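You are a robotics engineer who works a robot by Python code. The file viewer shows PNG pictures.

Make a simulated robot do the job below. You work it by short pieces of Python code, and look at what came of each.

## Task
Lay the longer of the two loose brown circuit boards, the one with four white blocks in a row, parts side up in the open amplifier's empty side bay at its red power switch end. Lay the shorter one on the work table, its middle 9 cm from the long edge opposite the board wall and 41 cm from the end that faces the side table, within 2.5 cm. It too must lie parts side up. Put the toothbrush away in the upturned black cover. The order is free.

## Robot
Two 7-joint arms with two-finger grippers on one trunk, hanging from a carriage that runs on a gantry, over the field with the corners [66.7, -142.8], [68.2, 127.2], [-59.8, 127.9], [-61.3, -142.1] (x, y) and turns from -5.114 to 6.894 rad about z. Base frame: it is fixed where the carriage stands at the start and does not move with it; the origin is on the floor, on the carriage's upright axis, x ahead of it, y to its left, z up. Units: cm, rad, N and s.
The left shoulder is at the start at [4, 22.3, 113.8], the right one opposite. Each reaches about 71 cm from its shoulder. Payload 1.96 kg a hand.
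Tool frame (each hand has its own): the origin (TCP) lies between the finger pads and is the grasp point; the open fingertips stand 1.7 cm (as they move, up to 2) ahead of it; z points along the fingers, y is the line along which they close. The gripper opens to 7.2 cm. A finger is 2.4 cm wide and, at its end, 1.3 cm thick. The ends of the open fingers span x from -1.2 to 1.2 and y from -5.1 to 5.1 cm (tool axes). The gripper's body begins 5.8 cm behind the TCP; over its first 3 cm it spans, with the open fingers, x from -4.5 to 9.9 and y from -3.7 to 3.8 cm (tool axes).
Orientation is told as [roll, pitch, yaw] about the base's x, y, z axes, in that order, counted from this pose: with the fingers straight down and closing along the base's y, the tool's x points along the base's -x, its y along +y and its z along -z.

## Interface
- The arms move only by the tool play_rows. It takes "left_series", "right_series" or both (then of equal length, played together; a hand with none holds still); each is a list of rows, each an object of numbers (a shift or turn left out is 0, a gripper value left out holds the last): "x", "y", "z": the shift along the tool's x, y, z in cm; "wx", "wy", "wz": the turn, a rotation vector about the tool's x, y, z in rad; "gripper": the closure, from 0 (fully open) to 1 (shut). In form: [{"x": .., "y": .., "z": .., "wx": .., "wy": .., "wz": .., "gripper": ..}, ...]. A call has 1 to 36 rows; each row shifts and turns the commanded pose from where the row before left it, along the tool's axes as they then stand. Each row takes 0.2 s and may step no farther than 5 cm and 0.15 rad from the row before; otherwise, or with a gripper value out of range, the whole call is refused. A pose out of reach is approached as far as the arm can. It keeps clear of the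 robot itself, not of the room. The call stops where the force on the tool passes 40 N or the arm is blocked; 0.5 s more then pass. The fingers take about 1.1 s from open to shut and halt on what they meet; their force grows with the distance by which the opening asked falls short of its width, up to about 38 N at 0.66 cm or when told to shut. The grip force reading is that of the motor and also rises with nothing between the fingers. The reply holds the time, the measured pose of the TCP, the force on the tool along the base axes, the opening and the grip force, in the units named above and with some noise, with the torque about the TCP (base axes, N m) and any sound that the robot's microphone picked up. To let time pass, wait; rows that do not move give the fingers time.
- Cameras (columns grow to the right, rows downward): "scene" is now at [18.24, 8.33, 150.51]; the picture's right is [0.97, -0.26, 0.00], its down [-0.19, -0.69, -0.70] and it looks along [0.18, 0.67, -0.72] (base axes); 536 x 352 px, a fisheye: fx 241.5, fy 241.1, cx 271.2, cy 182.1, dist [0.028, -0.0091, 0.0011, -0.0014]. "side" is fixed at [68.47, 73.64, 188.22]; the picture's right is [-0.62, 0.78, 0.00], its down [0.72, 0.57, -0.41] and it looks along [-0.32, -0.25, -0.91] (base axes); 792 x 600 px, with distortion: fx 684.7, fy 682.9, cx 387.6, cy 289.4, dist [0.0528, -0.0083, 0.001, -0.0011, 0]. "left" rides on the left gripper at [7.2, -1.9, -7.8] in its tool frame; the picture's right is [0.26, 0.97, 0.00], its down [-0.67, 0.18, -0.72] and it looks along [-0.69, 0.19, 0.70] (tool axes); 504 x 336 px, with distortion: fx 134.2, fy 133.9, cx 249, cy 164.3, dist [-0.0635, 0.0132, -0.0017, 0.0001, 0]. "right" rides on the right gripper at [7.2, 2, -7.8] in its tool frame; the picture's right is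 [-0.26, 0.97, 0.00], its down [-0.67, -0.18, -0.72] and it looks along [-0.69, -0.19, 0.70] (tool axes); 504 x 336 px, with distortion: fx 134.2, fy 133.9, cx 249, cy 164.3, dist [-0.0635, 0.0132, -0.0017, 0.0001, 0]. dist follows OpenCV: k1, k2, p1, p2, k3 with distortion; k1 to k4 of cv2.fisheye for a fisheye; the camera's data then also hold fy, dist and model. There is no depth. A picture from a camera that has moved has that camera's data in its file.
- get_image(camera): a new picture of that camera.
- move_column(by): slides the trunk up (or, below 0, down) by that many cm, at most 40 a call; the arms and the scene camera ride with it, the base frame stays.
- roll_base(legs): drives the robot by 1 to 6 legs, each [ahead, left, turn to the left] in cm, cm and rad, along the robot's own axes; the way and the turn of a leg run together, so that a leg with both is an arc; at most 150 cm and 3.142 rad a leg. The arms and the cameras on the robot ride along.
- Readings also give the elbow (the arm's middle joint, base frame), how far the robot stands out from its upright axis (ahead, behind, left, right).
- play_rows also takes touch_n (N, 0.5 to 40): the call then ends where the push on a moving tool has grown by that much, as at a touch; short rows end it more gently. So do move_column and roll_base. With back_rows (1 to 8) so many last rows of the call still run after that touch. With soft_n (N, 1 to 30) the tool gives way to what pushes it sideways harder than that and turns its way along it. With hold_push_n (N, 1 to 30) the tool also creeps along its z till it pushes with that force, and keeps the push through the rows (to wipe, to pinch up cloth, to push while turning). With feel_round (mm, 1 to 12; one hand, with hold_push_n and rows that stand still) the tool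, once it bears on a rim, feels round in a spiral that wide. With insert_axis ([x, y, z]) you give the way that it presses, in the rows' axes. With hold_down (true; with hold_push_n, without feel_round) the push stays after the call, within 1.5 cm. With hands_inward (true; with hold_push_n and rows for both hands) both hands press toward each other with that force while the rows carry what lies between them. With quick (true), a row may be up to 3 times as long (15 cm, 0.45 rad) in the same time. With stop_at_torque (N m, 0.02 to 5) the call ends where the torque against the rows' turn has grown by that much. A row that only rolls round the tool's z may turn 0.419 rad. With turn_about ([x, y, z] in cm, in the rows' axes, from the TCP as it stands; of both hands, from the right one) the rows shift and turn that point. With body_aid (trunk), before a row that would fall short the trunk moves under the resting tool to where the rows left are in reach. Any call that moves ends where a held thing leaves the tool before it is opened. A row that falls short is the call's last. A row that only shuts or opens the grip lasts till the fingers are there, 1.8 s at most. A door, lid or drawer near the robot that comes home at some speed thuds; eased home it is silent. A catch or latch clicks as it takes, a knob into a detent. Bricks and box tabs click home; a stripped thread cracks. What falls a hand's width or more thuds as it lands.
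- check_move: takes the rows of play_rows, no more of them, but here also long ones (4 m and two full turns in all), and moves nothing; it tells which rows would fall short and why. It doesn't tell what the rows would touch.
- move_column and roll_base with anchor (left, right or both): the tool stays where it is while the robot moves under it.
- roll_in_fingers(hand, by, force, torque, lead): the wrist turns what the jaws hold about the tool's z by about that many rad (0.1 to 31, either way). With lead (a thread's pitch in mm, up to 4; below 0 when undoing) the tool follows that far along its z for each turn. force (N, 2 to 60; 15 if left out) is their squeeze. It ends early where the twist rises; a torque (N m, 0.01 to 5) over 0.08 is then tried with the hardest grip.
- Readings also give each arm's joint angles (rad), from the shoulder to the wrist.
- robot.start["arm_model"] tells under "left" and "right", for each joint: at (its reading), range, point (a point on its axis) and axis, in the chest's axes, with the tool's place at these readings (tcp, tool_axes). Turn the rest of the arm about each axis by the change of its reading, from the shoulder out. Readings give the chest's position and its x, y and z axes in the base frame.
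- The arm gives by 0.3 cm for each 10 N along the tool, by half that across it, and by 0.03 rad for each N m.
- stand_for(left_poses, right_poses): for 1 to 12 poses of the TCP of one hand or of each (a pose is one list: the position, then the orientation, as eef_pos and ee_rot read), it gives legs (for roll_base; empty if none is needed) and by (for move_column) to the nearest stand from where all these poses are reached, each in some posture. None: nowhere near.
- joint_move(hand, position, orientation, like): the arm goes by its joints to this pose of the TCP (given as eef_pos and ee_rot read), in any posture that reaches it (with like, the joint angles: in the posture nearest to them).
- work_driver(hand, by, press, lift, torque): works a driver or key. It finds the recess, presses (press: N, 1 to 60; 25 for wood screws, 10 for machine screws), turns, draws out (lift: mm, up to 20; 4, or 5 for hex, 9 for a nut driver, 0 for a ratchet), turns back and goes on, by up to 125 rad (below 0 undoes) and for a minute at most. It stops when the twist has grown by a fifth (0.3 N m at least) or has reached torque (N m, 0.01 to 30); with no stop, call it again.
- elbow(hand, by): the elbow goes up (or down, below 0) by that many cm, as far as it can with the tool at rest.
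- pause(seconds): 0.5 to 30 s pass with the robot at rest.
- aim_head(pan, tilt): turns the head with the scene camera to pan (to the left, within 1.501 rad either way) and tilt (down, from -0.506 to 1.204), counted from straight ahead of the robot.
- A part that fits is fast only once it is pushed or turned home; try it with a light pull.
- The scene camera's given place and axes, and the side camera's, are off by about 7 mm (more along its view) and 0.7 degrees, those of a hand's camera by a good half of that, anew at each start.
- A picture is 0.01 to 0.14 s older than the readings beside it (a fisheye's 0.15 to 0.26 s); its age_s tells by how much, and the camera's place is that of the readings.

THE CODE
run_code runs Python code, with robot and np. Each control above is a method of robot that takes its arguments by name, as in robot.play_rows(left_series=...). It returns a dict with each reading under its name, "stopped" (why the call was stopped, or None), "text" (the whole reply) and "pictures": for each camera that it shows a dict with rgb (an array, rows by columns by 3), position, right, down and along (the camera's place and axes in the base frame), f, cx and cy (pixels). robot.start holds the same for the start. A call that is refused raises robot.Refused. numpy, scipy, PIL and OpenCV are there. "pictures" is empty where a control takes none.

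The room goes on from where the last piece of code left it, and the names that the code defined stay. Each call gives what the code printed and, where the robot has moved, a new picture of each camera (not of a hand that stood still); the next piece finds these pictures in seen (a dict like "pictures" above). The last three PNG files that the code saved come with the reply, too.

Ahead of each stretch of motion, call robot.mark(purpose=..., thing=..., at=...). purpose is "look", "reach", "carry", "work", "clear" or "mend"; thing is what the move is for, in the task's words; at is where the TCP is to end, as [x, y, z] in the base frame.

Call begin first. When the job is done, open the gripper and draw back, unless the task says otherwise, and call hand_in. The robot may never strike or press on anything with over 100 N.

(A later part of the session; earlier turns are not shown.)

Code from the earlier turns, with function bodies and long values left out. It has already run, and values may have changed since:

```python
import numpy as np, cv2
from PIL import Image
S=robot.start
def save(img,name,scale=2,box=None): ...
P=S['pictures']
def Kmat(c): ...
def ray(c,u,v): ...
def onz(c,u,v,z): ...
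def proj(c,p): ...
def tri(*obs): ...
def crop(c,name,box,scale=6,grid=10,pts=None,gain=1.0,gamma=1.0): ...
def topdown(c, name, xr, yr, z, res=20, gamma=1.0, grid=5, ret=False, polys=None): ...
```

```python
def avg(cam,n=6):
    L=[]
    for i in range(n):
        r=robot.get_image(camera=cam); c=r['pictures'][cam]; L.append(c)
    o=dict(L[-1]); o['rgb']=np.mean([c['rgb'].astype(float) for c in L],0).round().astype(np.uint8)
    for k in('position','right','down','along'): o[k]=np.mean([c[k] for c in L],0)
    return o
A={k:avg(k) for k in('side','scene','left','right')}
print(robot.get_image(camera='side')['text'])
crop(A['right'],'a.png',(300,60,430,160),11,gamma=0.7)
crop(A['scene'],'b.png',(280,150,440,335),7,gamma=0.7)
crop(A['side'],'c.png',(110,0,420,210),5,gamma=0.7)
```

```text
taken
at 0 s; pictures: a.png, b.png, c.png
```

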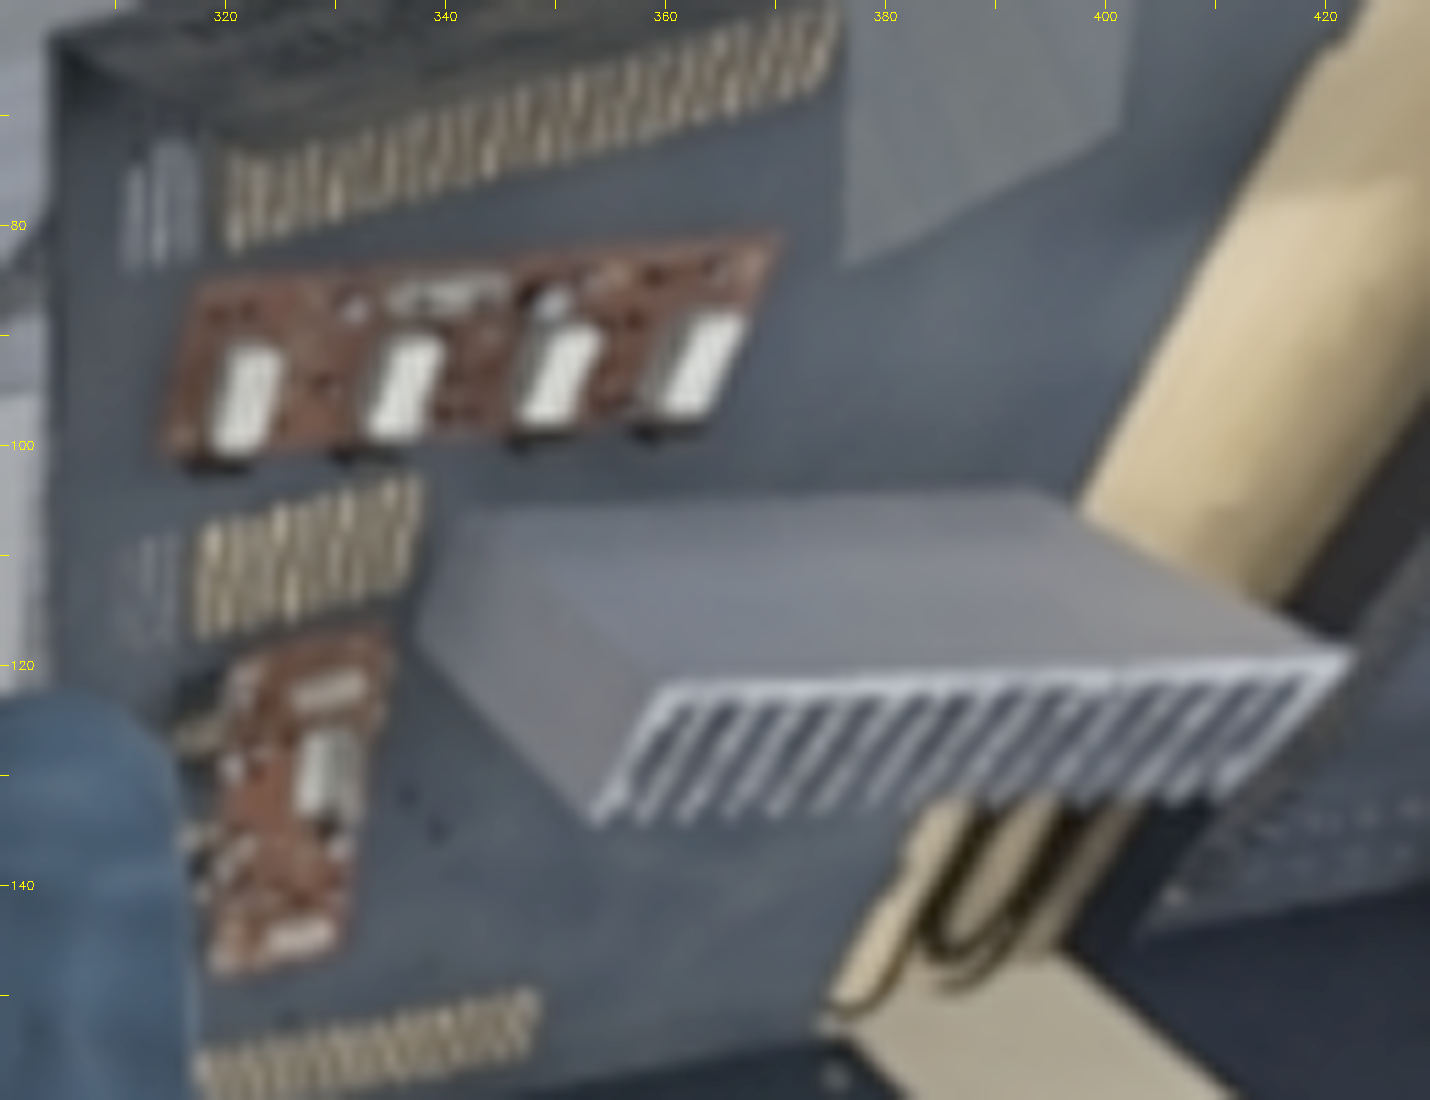

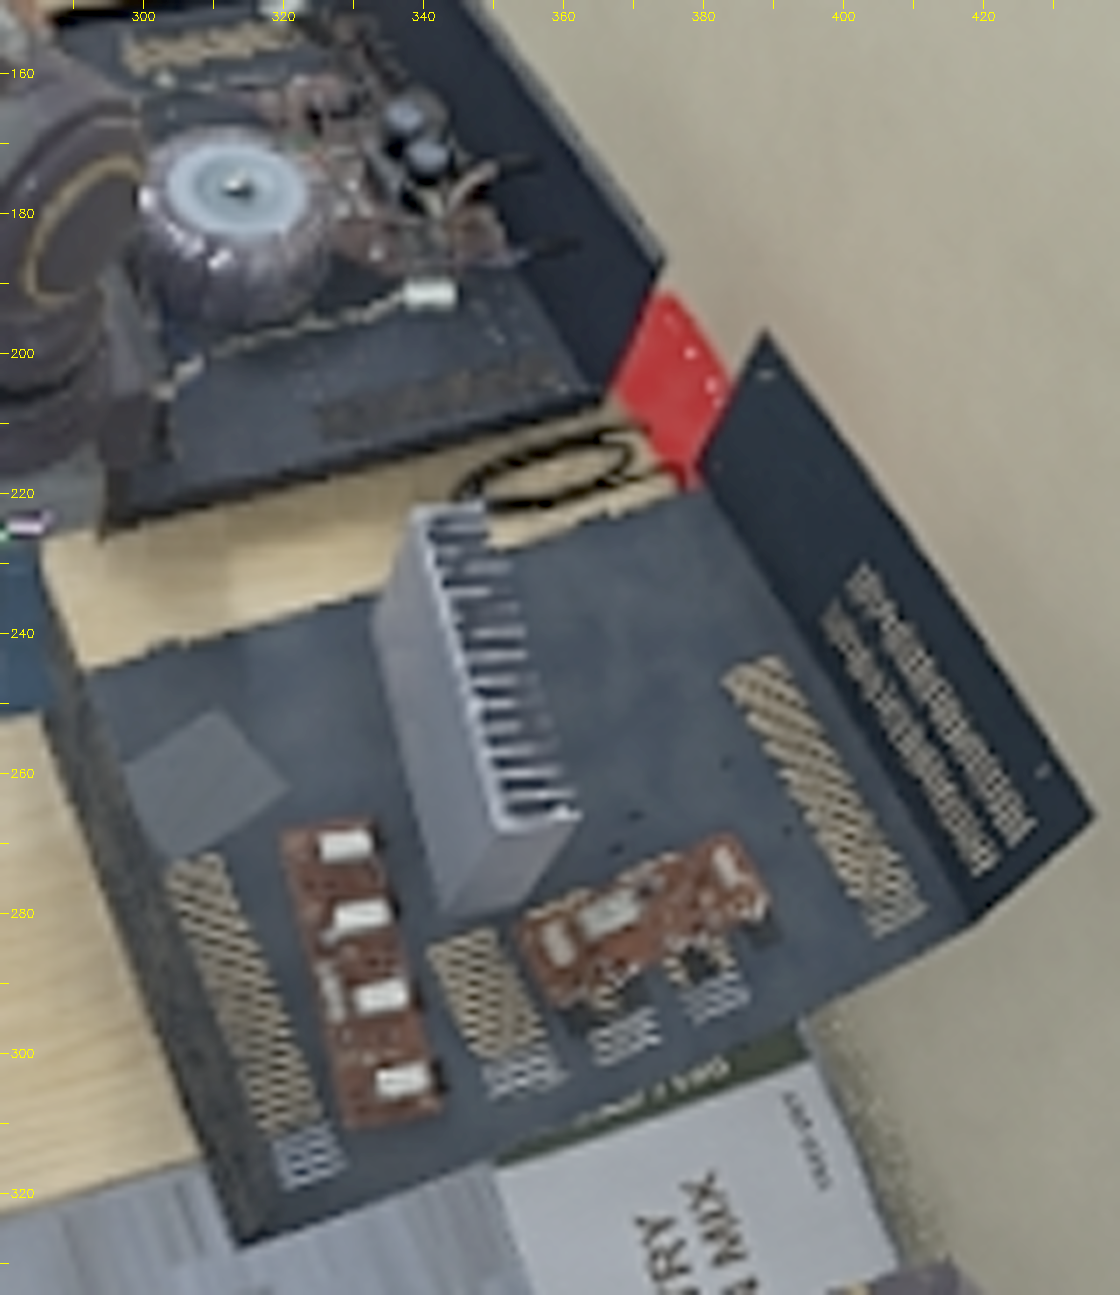

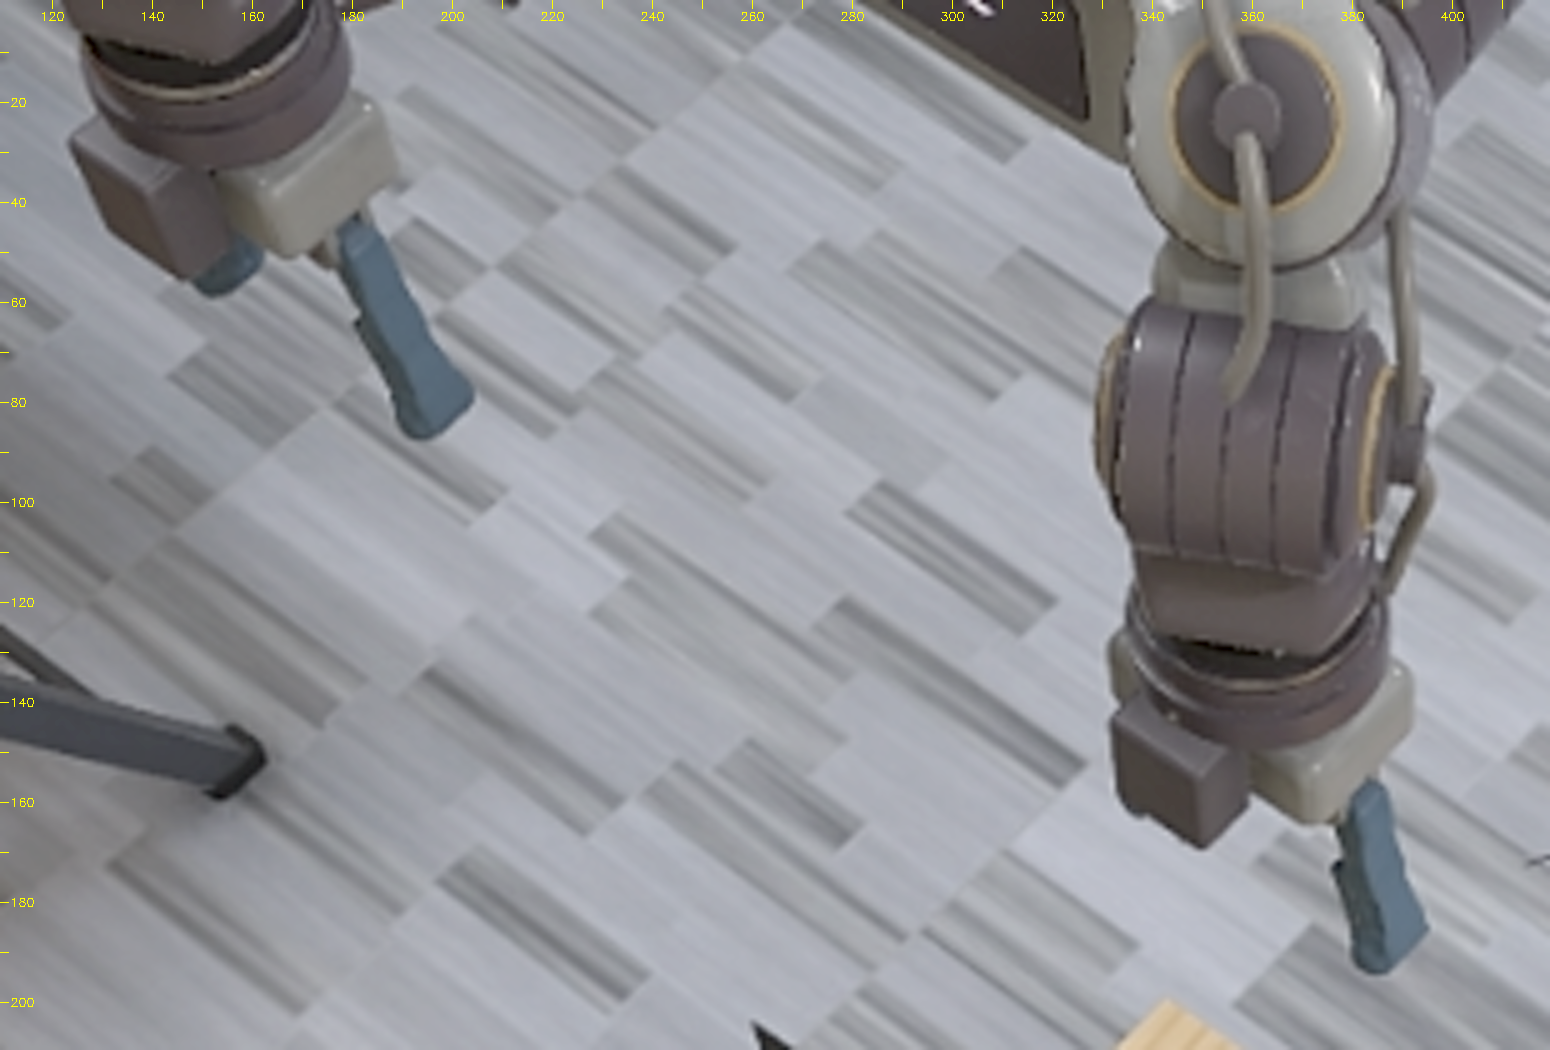

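```python
crop(A['right'],'a.png',(380,0,504,190),7,gamma=0.55)
crop(A['left'],'b.png',(150,0,340,215),6,gamma=0.7)
crop(A['side'],'c.png',(60,190,480,600),3,gamma=0.7)
```

```text
at 0 s; pictures: a.png, b.png, c.png
```

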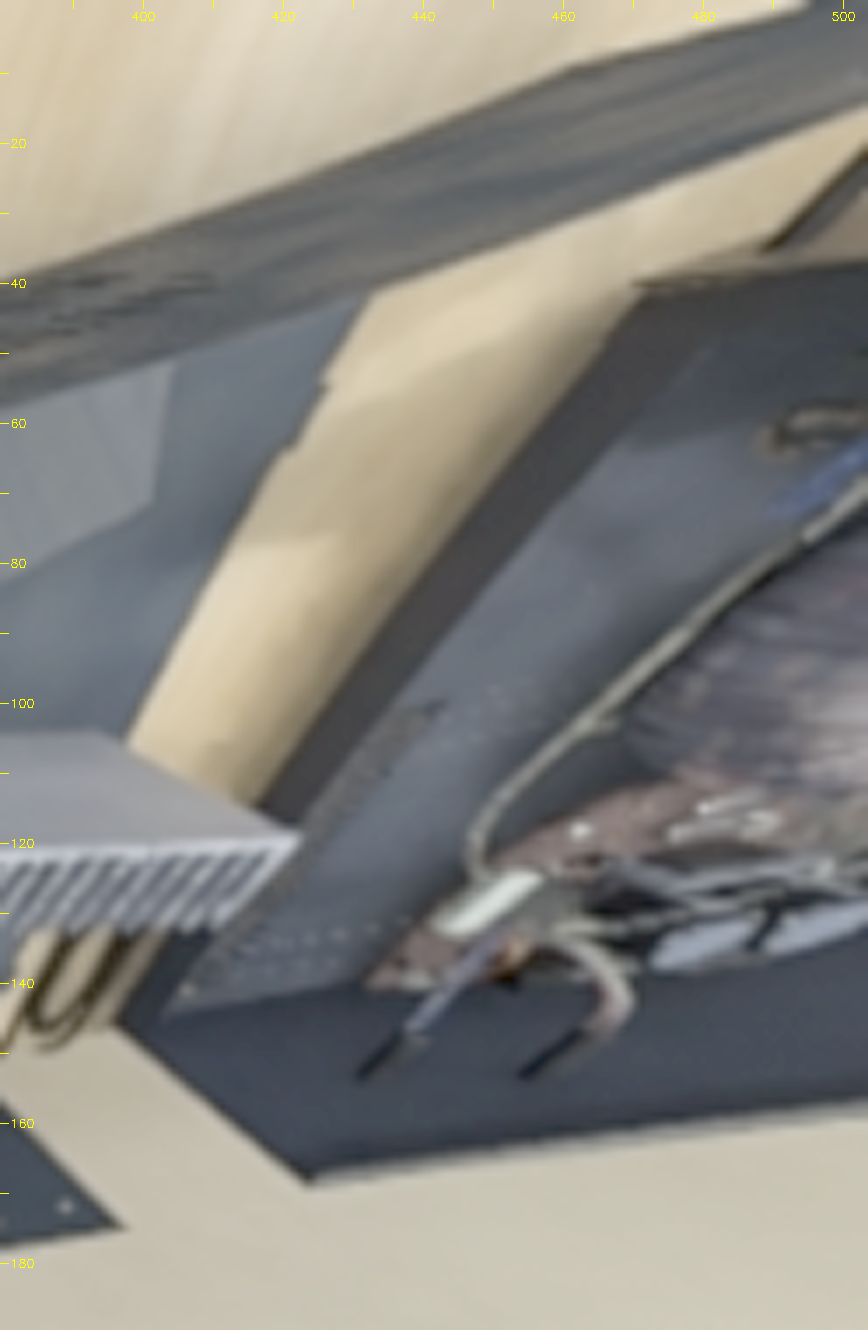

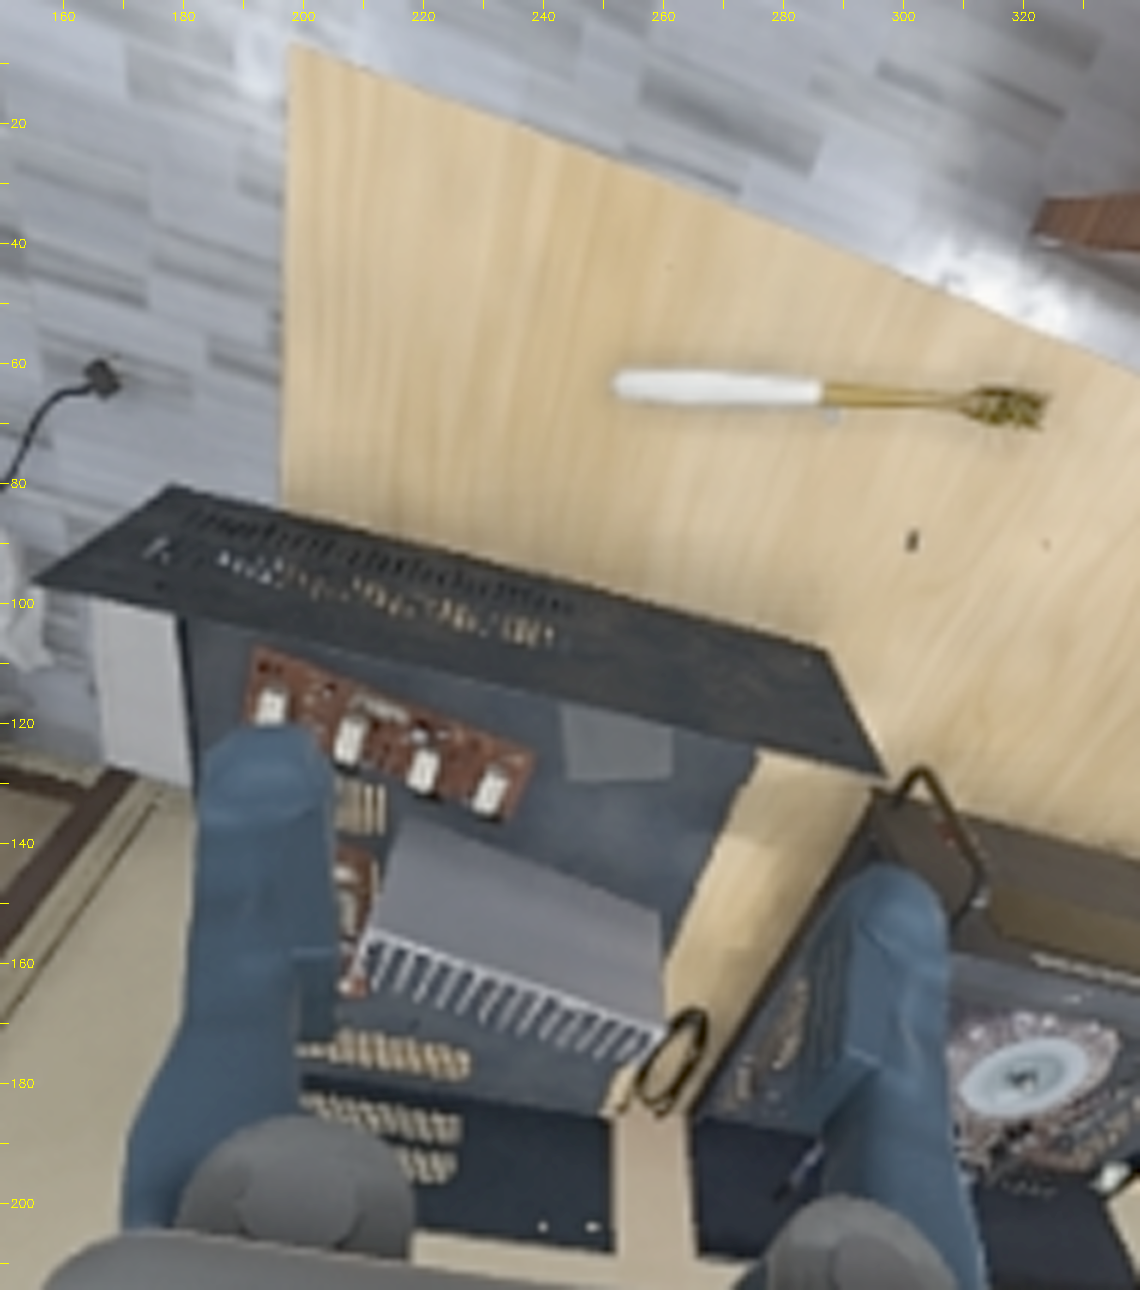

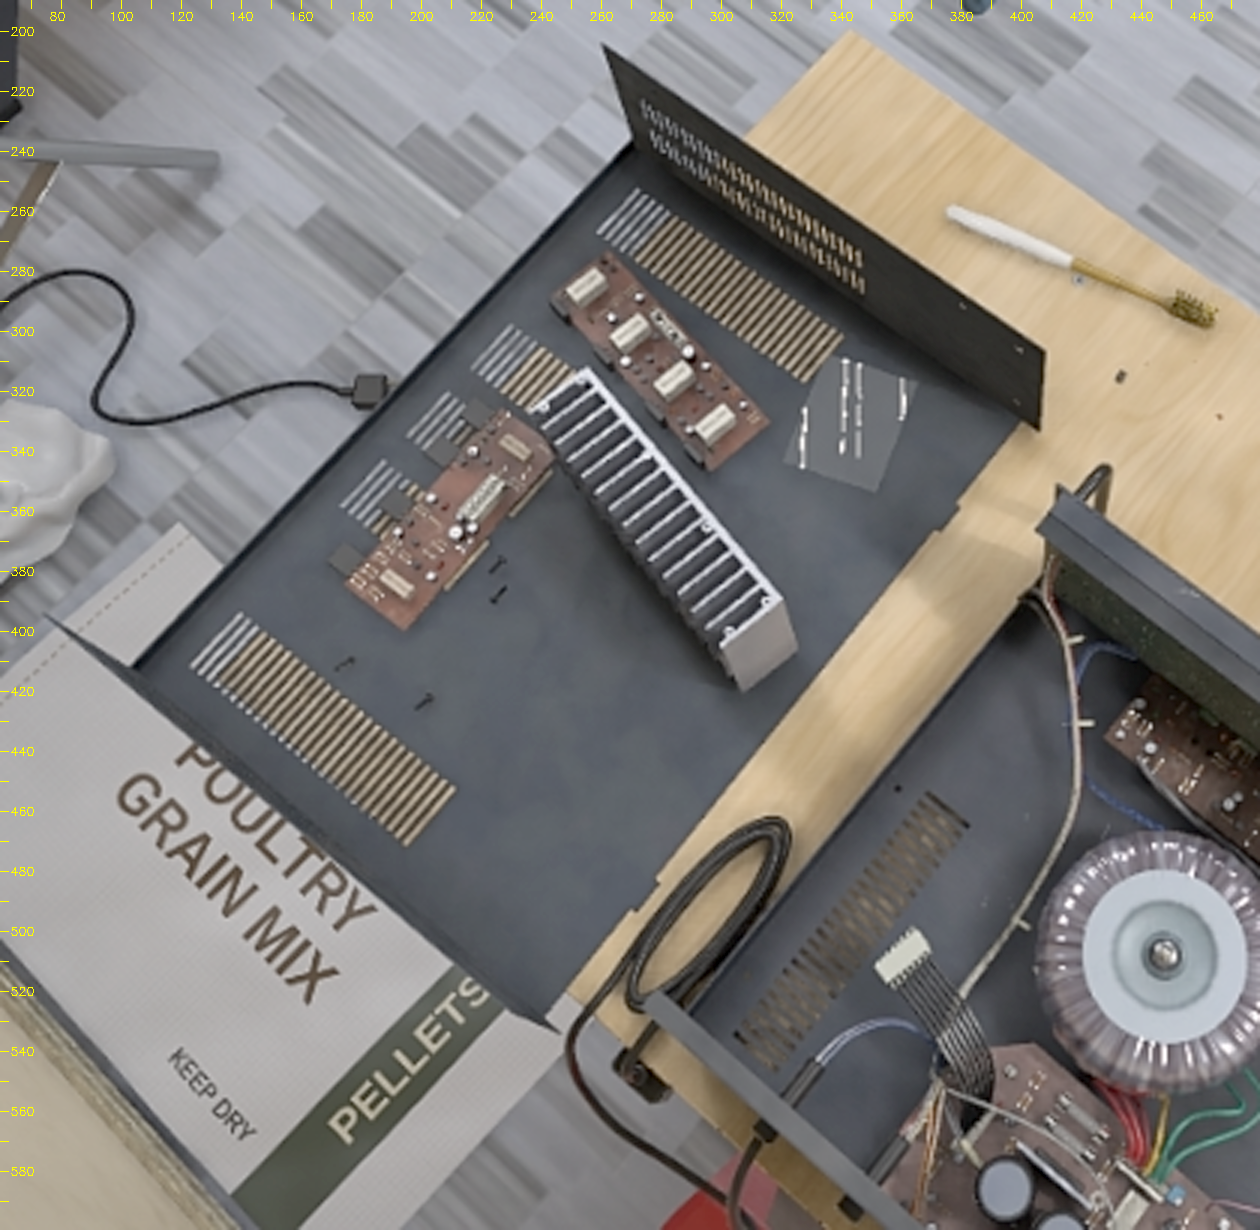

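```python
from scipy.optimize import least_squares
from scipy.spatial.transform import Rotation as Rot
def cp(X,Y,x0,y0,s): return (X/s+x0-.5,Y/s+y0-.5)
L=lambda X,Y:cp(X,Y,150,0,6)
Sd=lambda X,Y:cp(X,Y,60,190,3)
Sc=lambda X,Y:cp(X,Y,280,150,7)
R2=lambda X,Y:cp(X,Y,380,0,7)
R1=lambda X,Y:cp(X,Y,300,60,11)
obs={
'tcorner':{'side':Sd(853,29),'left':L(291,43),'scene':(261,327)},
'tb_end':{'side':Sd(946,210),'left':L(612,383),'scene':(270.3,283.7)},
'tb_mid':{'side':Sd(1072,263),'left':L(822,393),'scene':(259.3,262.8)},
'bit':{'side':Sd(1120,376),'left':L(912,541),'scene':(265.8,244)},
'L--':{'side':(262.1,273.1),'right':(317.5,85.6),'scene':(329.1,311.2),'left':L(254,645)},
'L-+':{'side':(316.4,330.2),'right':(370.7,80.6),'scene':(319.5,268.1),'left':L(537,753)},
'L++':{'side':(296.2,346.6),'scene':(332.6,266.4),'left':L(513,821)},
'L+-':{'side':(242.6,288.4),'right':(314.0,100.9),'scene':(342.6,308.4)},
'S--':{'side':(226.9,325.5),'right':(320.4,119.0),'scene':(358.1,293.5)},
'S-+':{'right':(335.4,116.6),'scene':(352.8,280.6),'left':L(377,851)},
'S++':{'side':(194.2,399.8),'right':(330.9,146.3),'scene':(383.4,268.5)},
'S+-':{'side':(174.2,383.8),'right':(318.8,148.4),'scene':(390.2,279.8)},
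'H--':{'side':(255.2,311.6),'right':(359.7,121.5),'scene':(350.9,268.4),'left':L(369,929)},
'H-+':{'side':(320.5,388.8),'right':(422.5,118.6),'scene':(338.4,222.4),'left':L(667,1029)},
'H+-':{'side':(235.2,326.6),'right':(353.1,134.6),'scene':(362.4,266.4)},
'H++':{'side':(300.2,405.2),'scene':(349.1,221.2)},
'Hb-+':{'side':(325.6,406.2),'left':L(658,911),'right':R1(1035,487),'scene':Sc(372,620)},
'Hb--':{'left':L(402,812),'right':R1(458,508),'scene':Sc(440,915)},
'conn':{'side':(360.5,508.1),'scene':(340.9,191.4),'right':R2(487,902)},
'toroid':{'side':Sd(1163,955),'left':L(1022,1078),'scene':Sc(237,186)},
'cov--':{'side':Sd(602,43),'left':L(32,581)},
'cov-+':{'side':Sd(1046,352),'left':L(886,777)},
'covb-+':{'side':Sd(1041,431),'left':L(827,651)},
'cov++':{'side':Sd(562,1033),'left':L(616,1253),'scene':Sc(766,327),'right':R2(127,1228)},
'cov+-':{'side':Sd(45,613),'scene':Sc(1097,815)},
'ampback':{'side':Sd(660,991),'right':R2(310,1184),'scene':Sc(664,266),'left':L(697,1258)},
'vent0':{'side':Sd(968,826),'right':R2(447,702),'scene':Sc(312,402)},
'sheet':{'side':Sd(878,491),'left':L(673,778),'scene':Sc(288,787),'right':R1(1120,128)},
'sheet2':{'side':Sd(783,462),'left':L(568,781),'scene':Sc(165,855),'right':R1(843,270)},
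'plug':{'side':Sd(370,392),'left':L(102,379),'right':(227,82.7)},
'tie3':{'side':Sd(1019,920),'right':R2(593,718)},
}
obs['sheet']['scene']=Sc(220,708); obs['sheet2']['scene']=Sc(288,787)
def adj(c,d):
    o=dict(c); Rm=Rot.from_rotvec(d[3:]).as_matrix()
    o['position']=np.array(c['position'])+d[:3]
    for k in('right','down','along'): o[k]=Rm@c[k]
    return o
cams=['side','scene','left','right']; sig={'side':(0.6,0.009),'scene':(0.6,0.009),'left':(0.3,0.005),'right':(0.3,0.005)}
names=list(obs)
p0=np.array([tri(*[(A[k],*uv) for k,uv in obs[n].items()])[0] for n in names])
def res(x):
    C={k:adj(A[k],x[6*i:6*i+6]) for i,k in enumerate(cams)}; pts=x[24:].reshape(-1,3); r=[]
    for n,p in zip(names,pts):
        for k,uv in obs[n].items(): r+=list((proj(C[k],p)[0]-uv)/0.5)
    for i,k in enumerate(cams): r+=list(x[6*i:6*i+3]/sig[k][0])+list(x[6*i+3:6*i+6]/sig[k][1])
    return np.array(r)
sol=least_squares(res,np.r_[np.zeros(24),p0.ravel()],loss='soft_l1')
D={k:sol.x[6*i:6*i+6] for i,k in enumerate(cams)}
C={k:adj(A[k],D[k]) for k in cams}
for k in cams: print(k,D[k].round(4))
PT=dict(zip(names,sol.x[24:].reshape(-1,3)))
for n in names: print(n,PT[n].round(2),{k:round(float(np.linalg.norm(proj(C[k],PT[n])[0]-uv)),1) for k,uv in obs[n].items()})
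```

```text
side [-0.0876 -0.5211  0.5031  0.0064 -0.0019 -0.0024]
scene [-0.3596  0.2019 -0.2369 -0.0013  0.0057  0.0042]
left [ 0.0514  0.086   0.1708 -0.0042  0.006  -0.0007]
right [ 0.0488 -0.0324 -0.245  -0.003  -0.0028  0.0017]
tcorner [17.9  22.69 71.46] {'side': 0.9, 'left': 0.3, 'scene': 0.3}
tb_end [24.56 36.11 71.93] {'side': 0.0, 'left': 0.1, 'scene': 0.3}
tb_mid [22.6  44.67 72.07] {'side': 0.2, 'left': 0.5, 'scene': 0.4}
bit [26.78 51.51 71.87] {'side': 0.1, 'left': 0.2, 'scene': 0.2}
L-- [39.96 21.39 72.17] {'side': 0.1, 'right': 0.4, 'scene': 0.4, 'left': 0.2}
L-+ [42.32 36.8  72.1 ] {'side': 0.1, 'right': 0.1, 'scene': 0.2, 'left': 0.2}
L++ [46.98 36.07 72.29] {'side': 0.1, 'scene': 0.3, 'left': 0.7}
L+- [44.49 20.69 72.11] {'side': 0.1, 'right': 0.2, 'scene': 0.2}
S-- [51.62 23.48 71.99] {'side': 0.1, 'right': 0.2, 'scene': 0.4}
S-+ [51.88 28.57 71.83] {'right': 0.2, 'scene': 0.3, 'left': 0.5}
S++ [65.02 28.72 72.31] {'side': 0.1, 'right': 0.4, 'scene': 0.6}
S+- [65.13 23.92 72.2 ] {'side': 0.1, 'right': 0.3, 'scene': 0.6}
H-- [48.41 29.87 82.38] {'side': 0.1, 'right': 0.3, 'scene': 0.2, 'left': 0.2}
H-+ [51.74 47.   82.38] {'side': 0.2, 'right': 0.2, 'scene': 0.2, 'left': 0.2}
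H+- [52.41 29.13 82.45] {'side': 0.1, 'right': 0.1, 'scene': 0.5}
H++ [55.74 46.24 82.5 ] {'side': 0.1, 'scene': 0.4}
Hb-+ [51.87 47.1  71.76] {'side': 0.3, 'left': 0.3, 'right': 0.4, 'scene': 0.1}
Hb-- [48.33 29.83 71.89] {'left': 0.2, 'right': 0.2, 'scene': 0.7}
conn [61.57 63.05 78.29] {'side': 0.2, 'scene': 0.3, 'right': 0.1}
toroid [53.42 73.48 79.2 ] {'side': 0.2, 'left': 0.1, 'scene': 0.6}
cov-- [33.29 17.69 84.63] {'side': 0.3, 'left': 0.3}
cov-+ [32.67 49.79 84.47] {'side': 0.1, 'left': 0.2}
covb-+ [32.66 49.92 71.99] {'side': 0.0, 'left': 0.0}
cov++ [75.86 51.37 83.84] {'side': 13.8, 'left': 1.0, 'scene': 0.7, 'right': 0.7}
cov+- [75.84 18.62 85.02] {'side': 0.0, 'scene': 0.0}
ampback [70.55 55.48 86.12] {'side': 2.2, 'right': 1.0, 'scene': 0.5, 'left': 0.6}
vent0 [53.8  61.06 72.95] {'side': 0.1, 'right': 0.2, 'scene': 0.4}
sheet [41.77 44.57 72.02] {'side': 0.6, 'left': 0.3, 'scene': 0.6, 'right': 0.2}
sheet2 [43.76 38.95 71.84] {'side': 0.0, 'left': 0.2, 'scene': 0.4, 'right': 0.2}
plug [ 47.83 -19.1   -1.48] {'side': 0.0, 'left': 0.4, 'right': 0.4}
tie3 [56.01 66.42 73.97] {'side': 0.5, 'right': 1.0}
at 0 s; pictures: none, as the robot has not moved
```

```python
R0=np.diag([-1.,1,-1])
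def Rof(rpy): return Rot.from_euler('xyz',rpy).as_matrix()@R0
def Ryaw(psi): return Rof([0,0,psi])
def rows_from(p,Rm,poses,grips=None):
    rows=[];p=np.array(p,float)
    for i,(q,Q) in enumerate(poses):
        d=Rm.T@(np.array(q)-p); w=Rot.from_matrix(Rm.T@Q).as_rotvec()
        r=dict(zip(['x','y','z','wx','wy','wz'],[float(round(a,4)) for a in list(d)+list(w)]))
        if grips is not None and grips[i] is not None: r['gripper']=float(grips[i])
        rows.append(r);p=np.array(q,float);Rm=Q
    return rows
M=S['arm_model']['left']
def fk(q,M=M):
    T=np.eye(4);pts=[]
    for a,p,qq,q0 in zip(M['axis'],M['point'],q,M['at']):
        pts.append((T@np.r_[p,1])[:3])
        Rm=Rot.from_rotvec(np.array(a)/np.linalg.norm(a)*(qq-q0)).as_matrix()
        H=np.eye(4);H[:3,:3]=Rm;H[:3,3]=np.array(p)-Rm@p;T=T@H
    return (T@np.r_[M['tcp'],1])[:3],T[:3,:3]@np.array(M['tool_axes']).T,pts
d2r=np.pi/180
def torobot(p,psi,st):
    c,s=np.cos(st[2]),np.sin(st[2]);d=np.array(p[:2])-st[:2]
    return np.array([c*d[0]+s*d[1],-s*d[0]+c*d[1],p[2]]),Ryaw(psi*d2r-st[2])
st0=np.array([0,0,0.])
first=[((23.15,42.3,82),103),((23.15,42.3,73.8),103),((23.15,42.3,91),103)]
rest=[((63.8,39,89),45),((63.8,39,74),45),((63.8,39,88),45),((43.5,28,88),81),((43.5,28,73.8),81),((43.5,28,90),81),((54,59,89),0),((54,60.4,75),0),((54,60,88),0),((58.4,26.2,88),0),((58.4,26.2,73.8),0),((58.4,26.2,91),0),((27.3,63.7,91),0),((27.3,63.7,73.8),0),((27.3,63.7,92),0)]
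for st in([5,25,-.7],[6,20,-.55],[7,16,-.45],[8,12,-.35]):
    st=np.array(st)
    poses=[torobot(p,a,st0) for p,a in first]+[torobot(p,a,st) for p,a in rest]
    r=robot.check_move(left_series=rows_from(S['left_eef_pos'],Rof(S['left_ee_rot']),poses))
    c,s=np.cos(st[2]),np.sin(st[2]);Rz=np.array([[c,-s],[s,c]])
    print(st,'shoulder',(st[:2]+Rz@[4,22.3]).round(1),'righthand',(st[:2]+Rz@[31,3]).round(1),'ride',(st[:2]+Rz@[23.15,42.3]).round(1));print(r['text'])
```

```text
[ 5.  25.  -0.7] shoulder [22.4 39.5] righthand [30.6  7.3] ride [50.  42.4]
left hand would fall short: row 16, 17 (row 16: joint 4 at its end (1 is at the shoulder); short by 23.2 cm and 0.0 rad; another posture of the arm reaches the last pose; with body_aid the robot looks for a place from which the rows are in reach)
[ 6.   20.   -0.55] shoulder [21.1 36.9] righthand [34.   6.4] ride [47.8 44. ]
every row is in reach
[ 7.   16.   -0.45] shoulder [20.3 34.3] righthand [36.2  5.2] ride [46.2 44. ]
every row is in reach
[ 8.   12.   -0.35] shoulder [19.4 31.6] righthand [38.1  4.2] ride [44.3 43.8]
every row is in reach
at 0 s; pictures: scene, side
```

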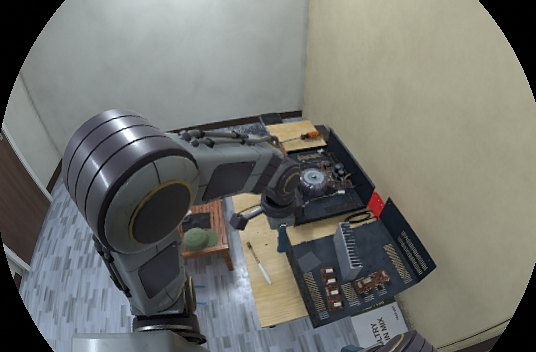

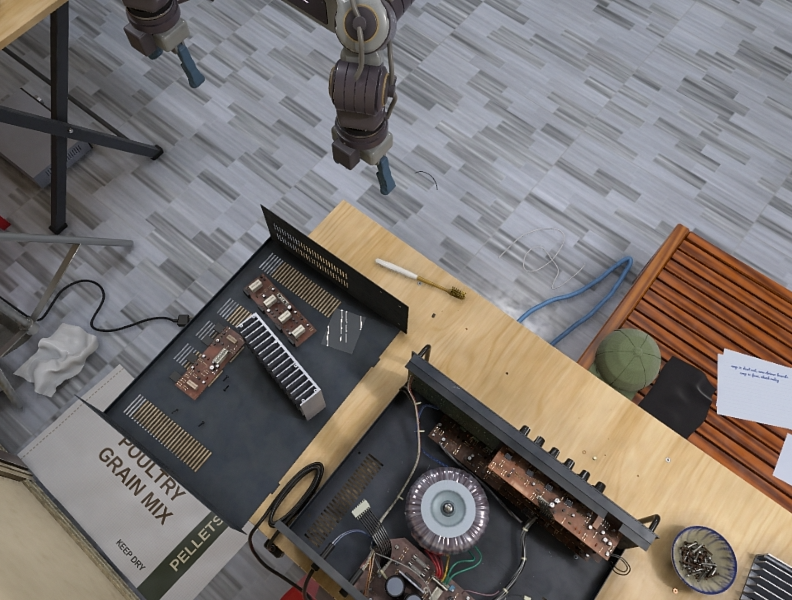

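```python
LAST=dict(S)
def show(r):
    global LAST
    LAST=r
    print('stop:',r['stopped'],'| t',r['t'],'pos',r['left_eef_pos'],'rot',r['left_ee_rot'],'F',r['left_ft_force'],'M',r['left_moment'],'gap',r['left_finger_gap'],'grip',r['left_grip_force'])
    print(' q',r['left_joint angles'],'elbow',r['left_elbow'],'chest',r['chest position'])
    for l in r['text'].split('\n'):
        if not l.startswith(('t:','left_','right_','trunk','robot x','stands','chest','head')): print('  *',l)
    return r
def cur(): return np.array(LAST['left_eef_pos'],float),Rof(LAST['left_ee_rot'])
def curve(pts,rad=4):
    pts=[np.array(p,float) for p in pts];out=[pts[0]]
    rads=rad if hasattr(rad,'__len__') else [rad]*(len(pts)-2)
    for (a,b,c),rr in zip(zip(pts,pts[1:],pts[2:]),rads):
        la,lc=np.linalg.norm(a-b),np.linalg.norm(c-b)
        p=b+(a-b)/la*min(rr,la/2);q=b+(c-b)/lc*min(rr,lc/2)
        out+=[(1-t)**2*p+2*t*(1-t)*b+t*t*q for t in np.linspace(0,1,15)]
    out.append(pts[-1]);out=np.array(out)
    s=np.r_[0,np.cumsum(np.linalg.norm(np.diff(out,axis=0),axis=1))]
    return out,s
def ease(t,a=0.25):
    t=np.clip(t,0,1);v=1/(1-a)
    return np.where(t<a,v*t*t/(2*a),np.where(t>1-a,1-v*(1-t)**2/(2*a),v*(t-a/2)))
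def plan(wps,Rend=None,n=None,speed=14,rad=4,turn=(0,1),grip=None,gspan=(0,1),start=None):
    p,Rm=start or cur()
    if Rend is None: Rend=Rm
    out,s=curve([p]+list(wps),rad);w=Rot.from_matrix(Rm.T@Rend).as_rotvec()
    if n is None: n=int(max(3,np.ceil(s[-1]/(speed*.2)/.75),np.ceil(np.linalg.norm(w)/0.14/.75/(turn[1]-turn[0]))))
    T=np.arange(1,n+1)/n;ss=ease(T)*s[-1];tt=ease((T-turn[0])/(turn[1]-turn[0]))
    poses=[(np.array([np.interp(x,s,out[:,k]) for k in range(3)]),Rm@Rot.from_rotvec(w*t).as_matrix()) for x,t in zip(ss,tt)]
    g=None
    if grip is not None: g=[round(grip[0]+(grip[1]-grip[0])*float(np.clip((t-gspan[0])/(gspan[1]-gspan[0]),0,1)),3) for t in T]
    return rows_from(p,Rm,poses,g),poses
def play(rows,**k): return show(robot.play_rows(left_series=rows,**k))
TB=np.array([23.15,42.3])
robot.mark(purpose='reach',thing='toothbrush',at=[23.15,42.3,73.9])
rows,poses=plan([(23.15,42.3,90),(23.15,42.3,80)],Ryaw(103*d2r),grip=(0,0.55),gspan=(0.1,0.8),turn=(0,0.9),rad=6)
print(len(rows))
r=play(rows)
```

```text
20
stop: None | t 4.5 pos [23.24, 42.38, 79.97] rot [0.001, -0.003, 1.798] F [-0.5, -0.2, -0.3] M [0.02, -0.03, 0.0] gap 3.29 grip 0.2
 q [2.182, 0.55, -0.562, 2.054, -0.18, -0.035, 1.058] elbow [23.05, 37.01, 123.98] chest [-0.13, 0.0, 113.79]
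  * left joints allow a turn about the tool's z of: [4.363, -2.094]
at 5 s; pictures: scene, left, side
```

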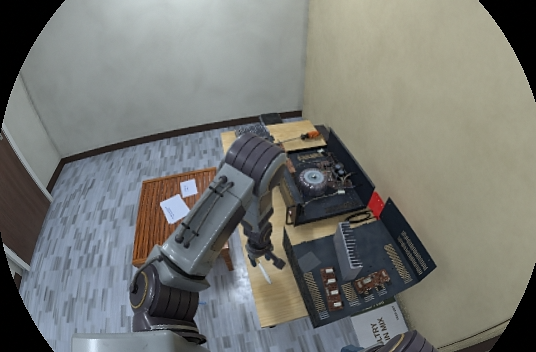

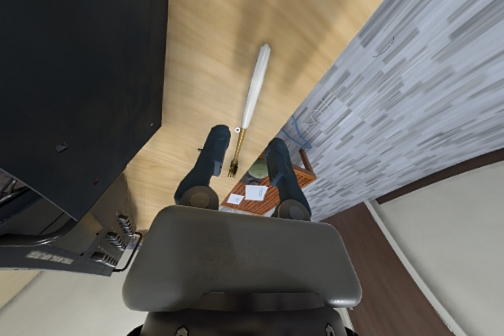

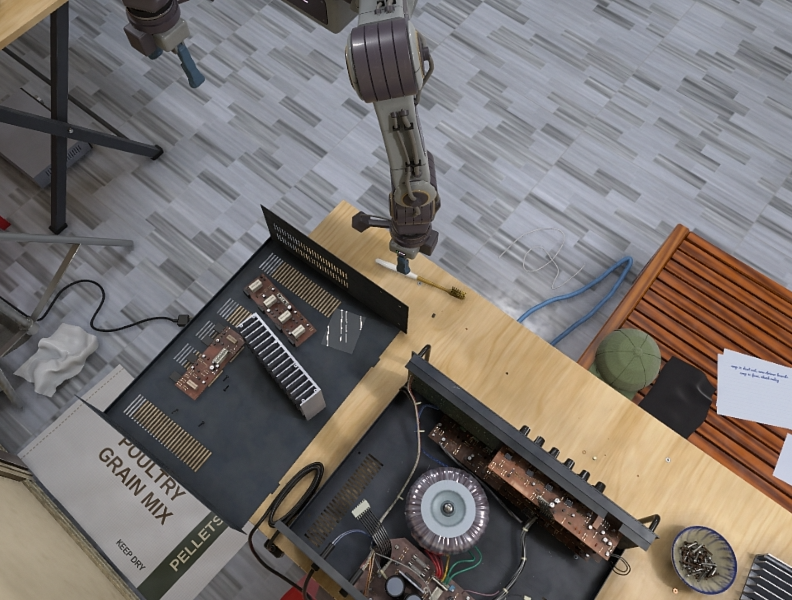

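```python
B={k:avg(k,4) for k in('side','scene','left')}
c=B['left']
crop(c,'a.png',(160,20,330,230),6,pts=proj(c,[PT['tb_end'],PT['tb_mid'],PT['bit'],[23.24,42.38,72.2]]))
crop(c,'b.png',(0,100,180,290),6,gamma=0.55)
crop(B['scene'],'c.png',(215,110,400,335),6,gamma=0.7)
```

```text
at 5 s; pictures: a.png, b.png, c.png
```

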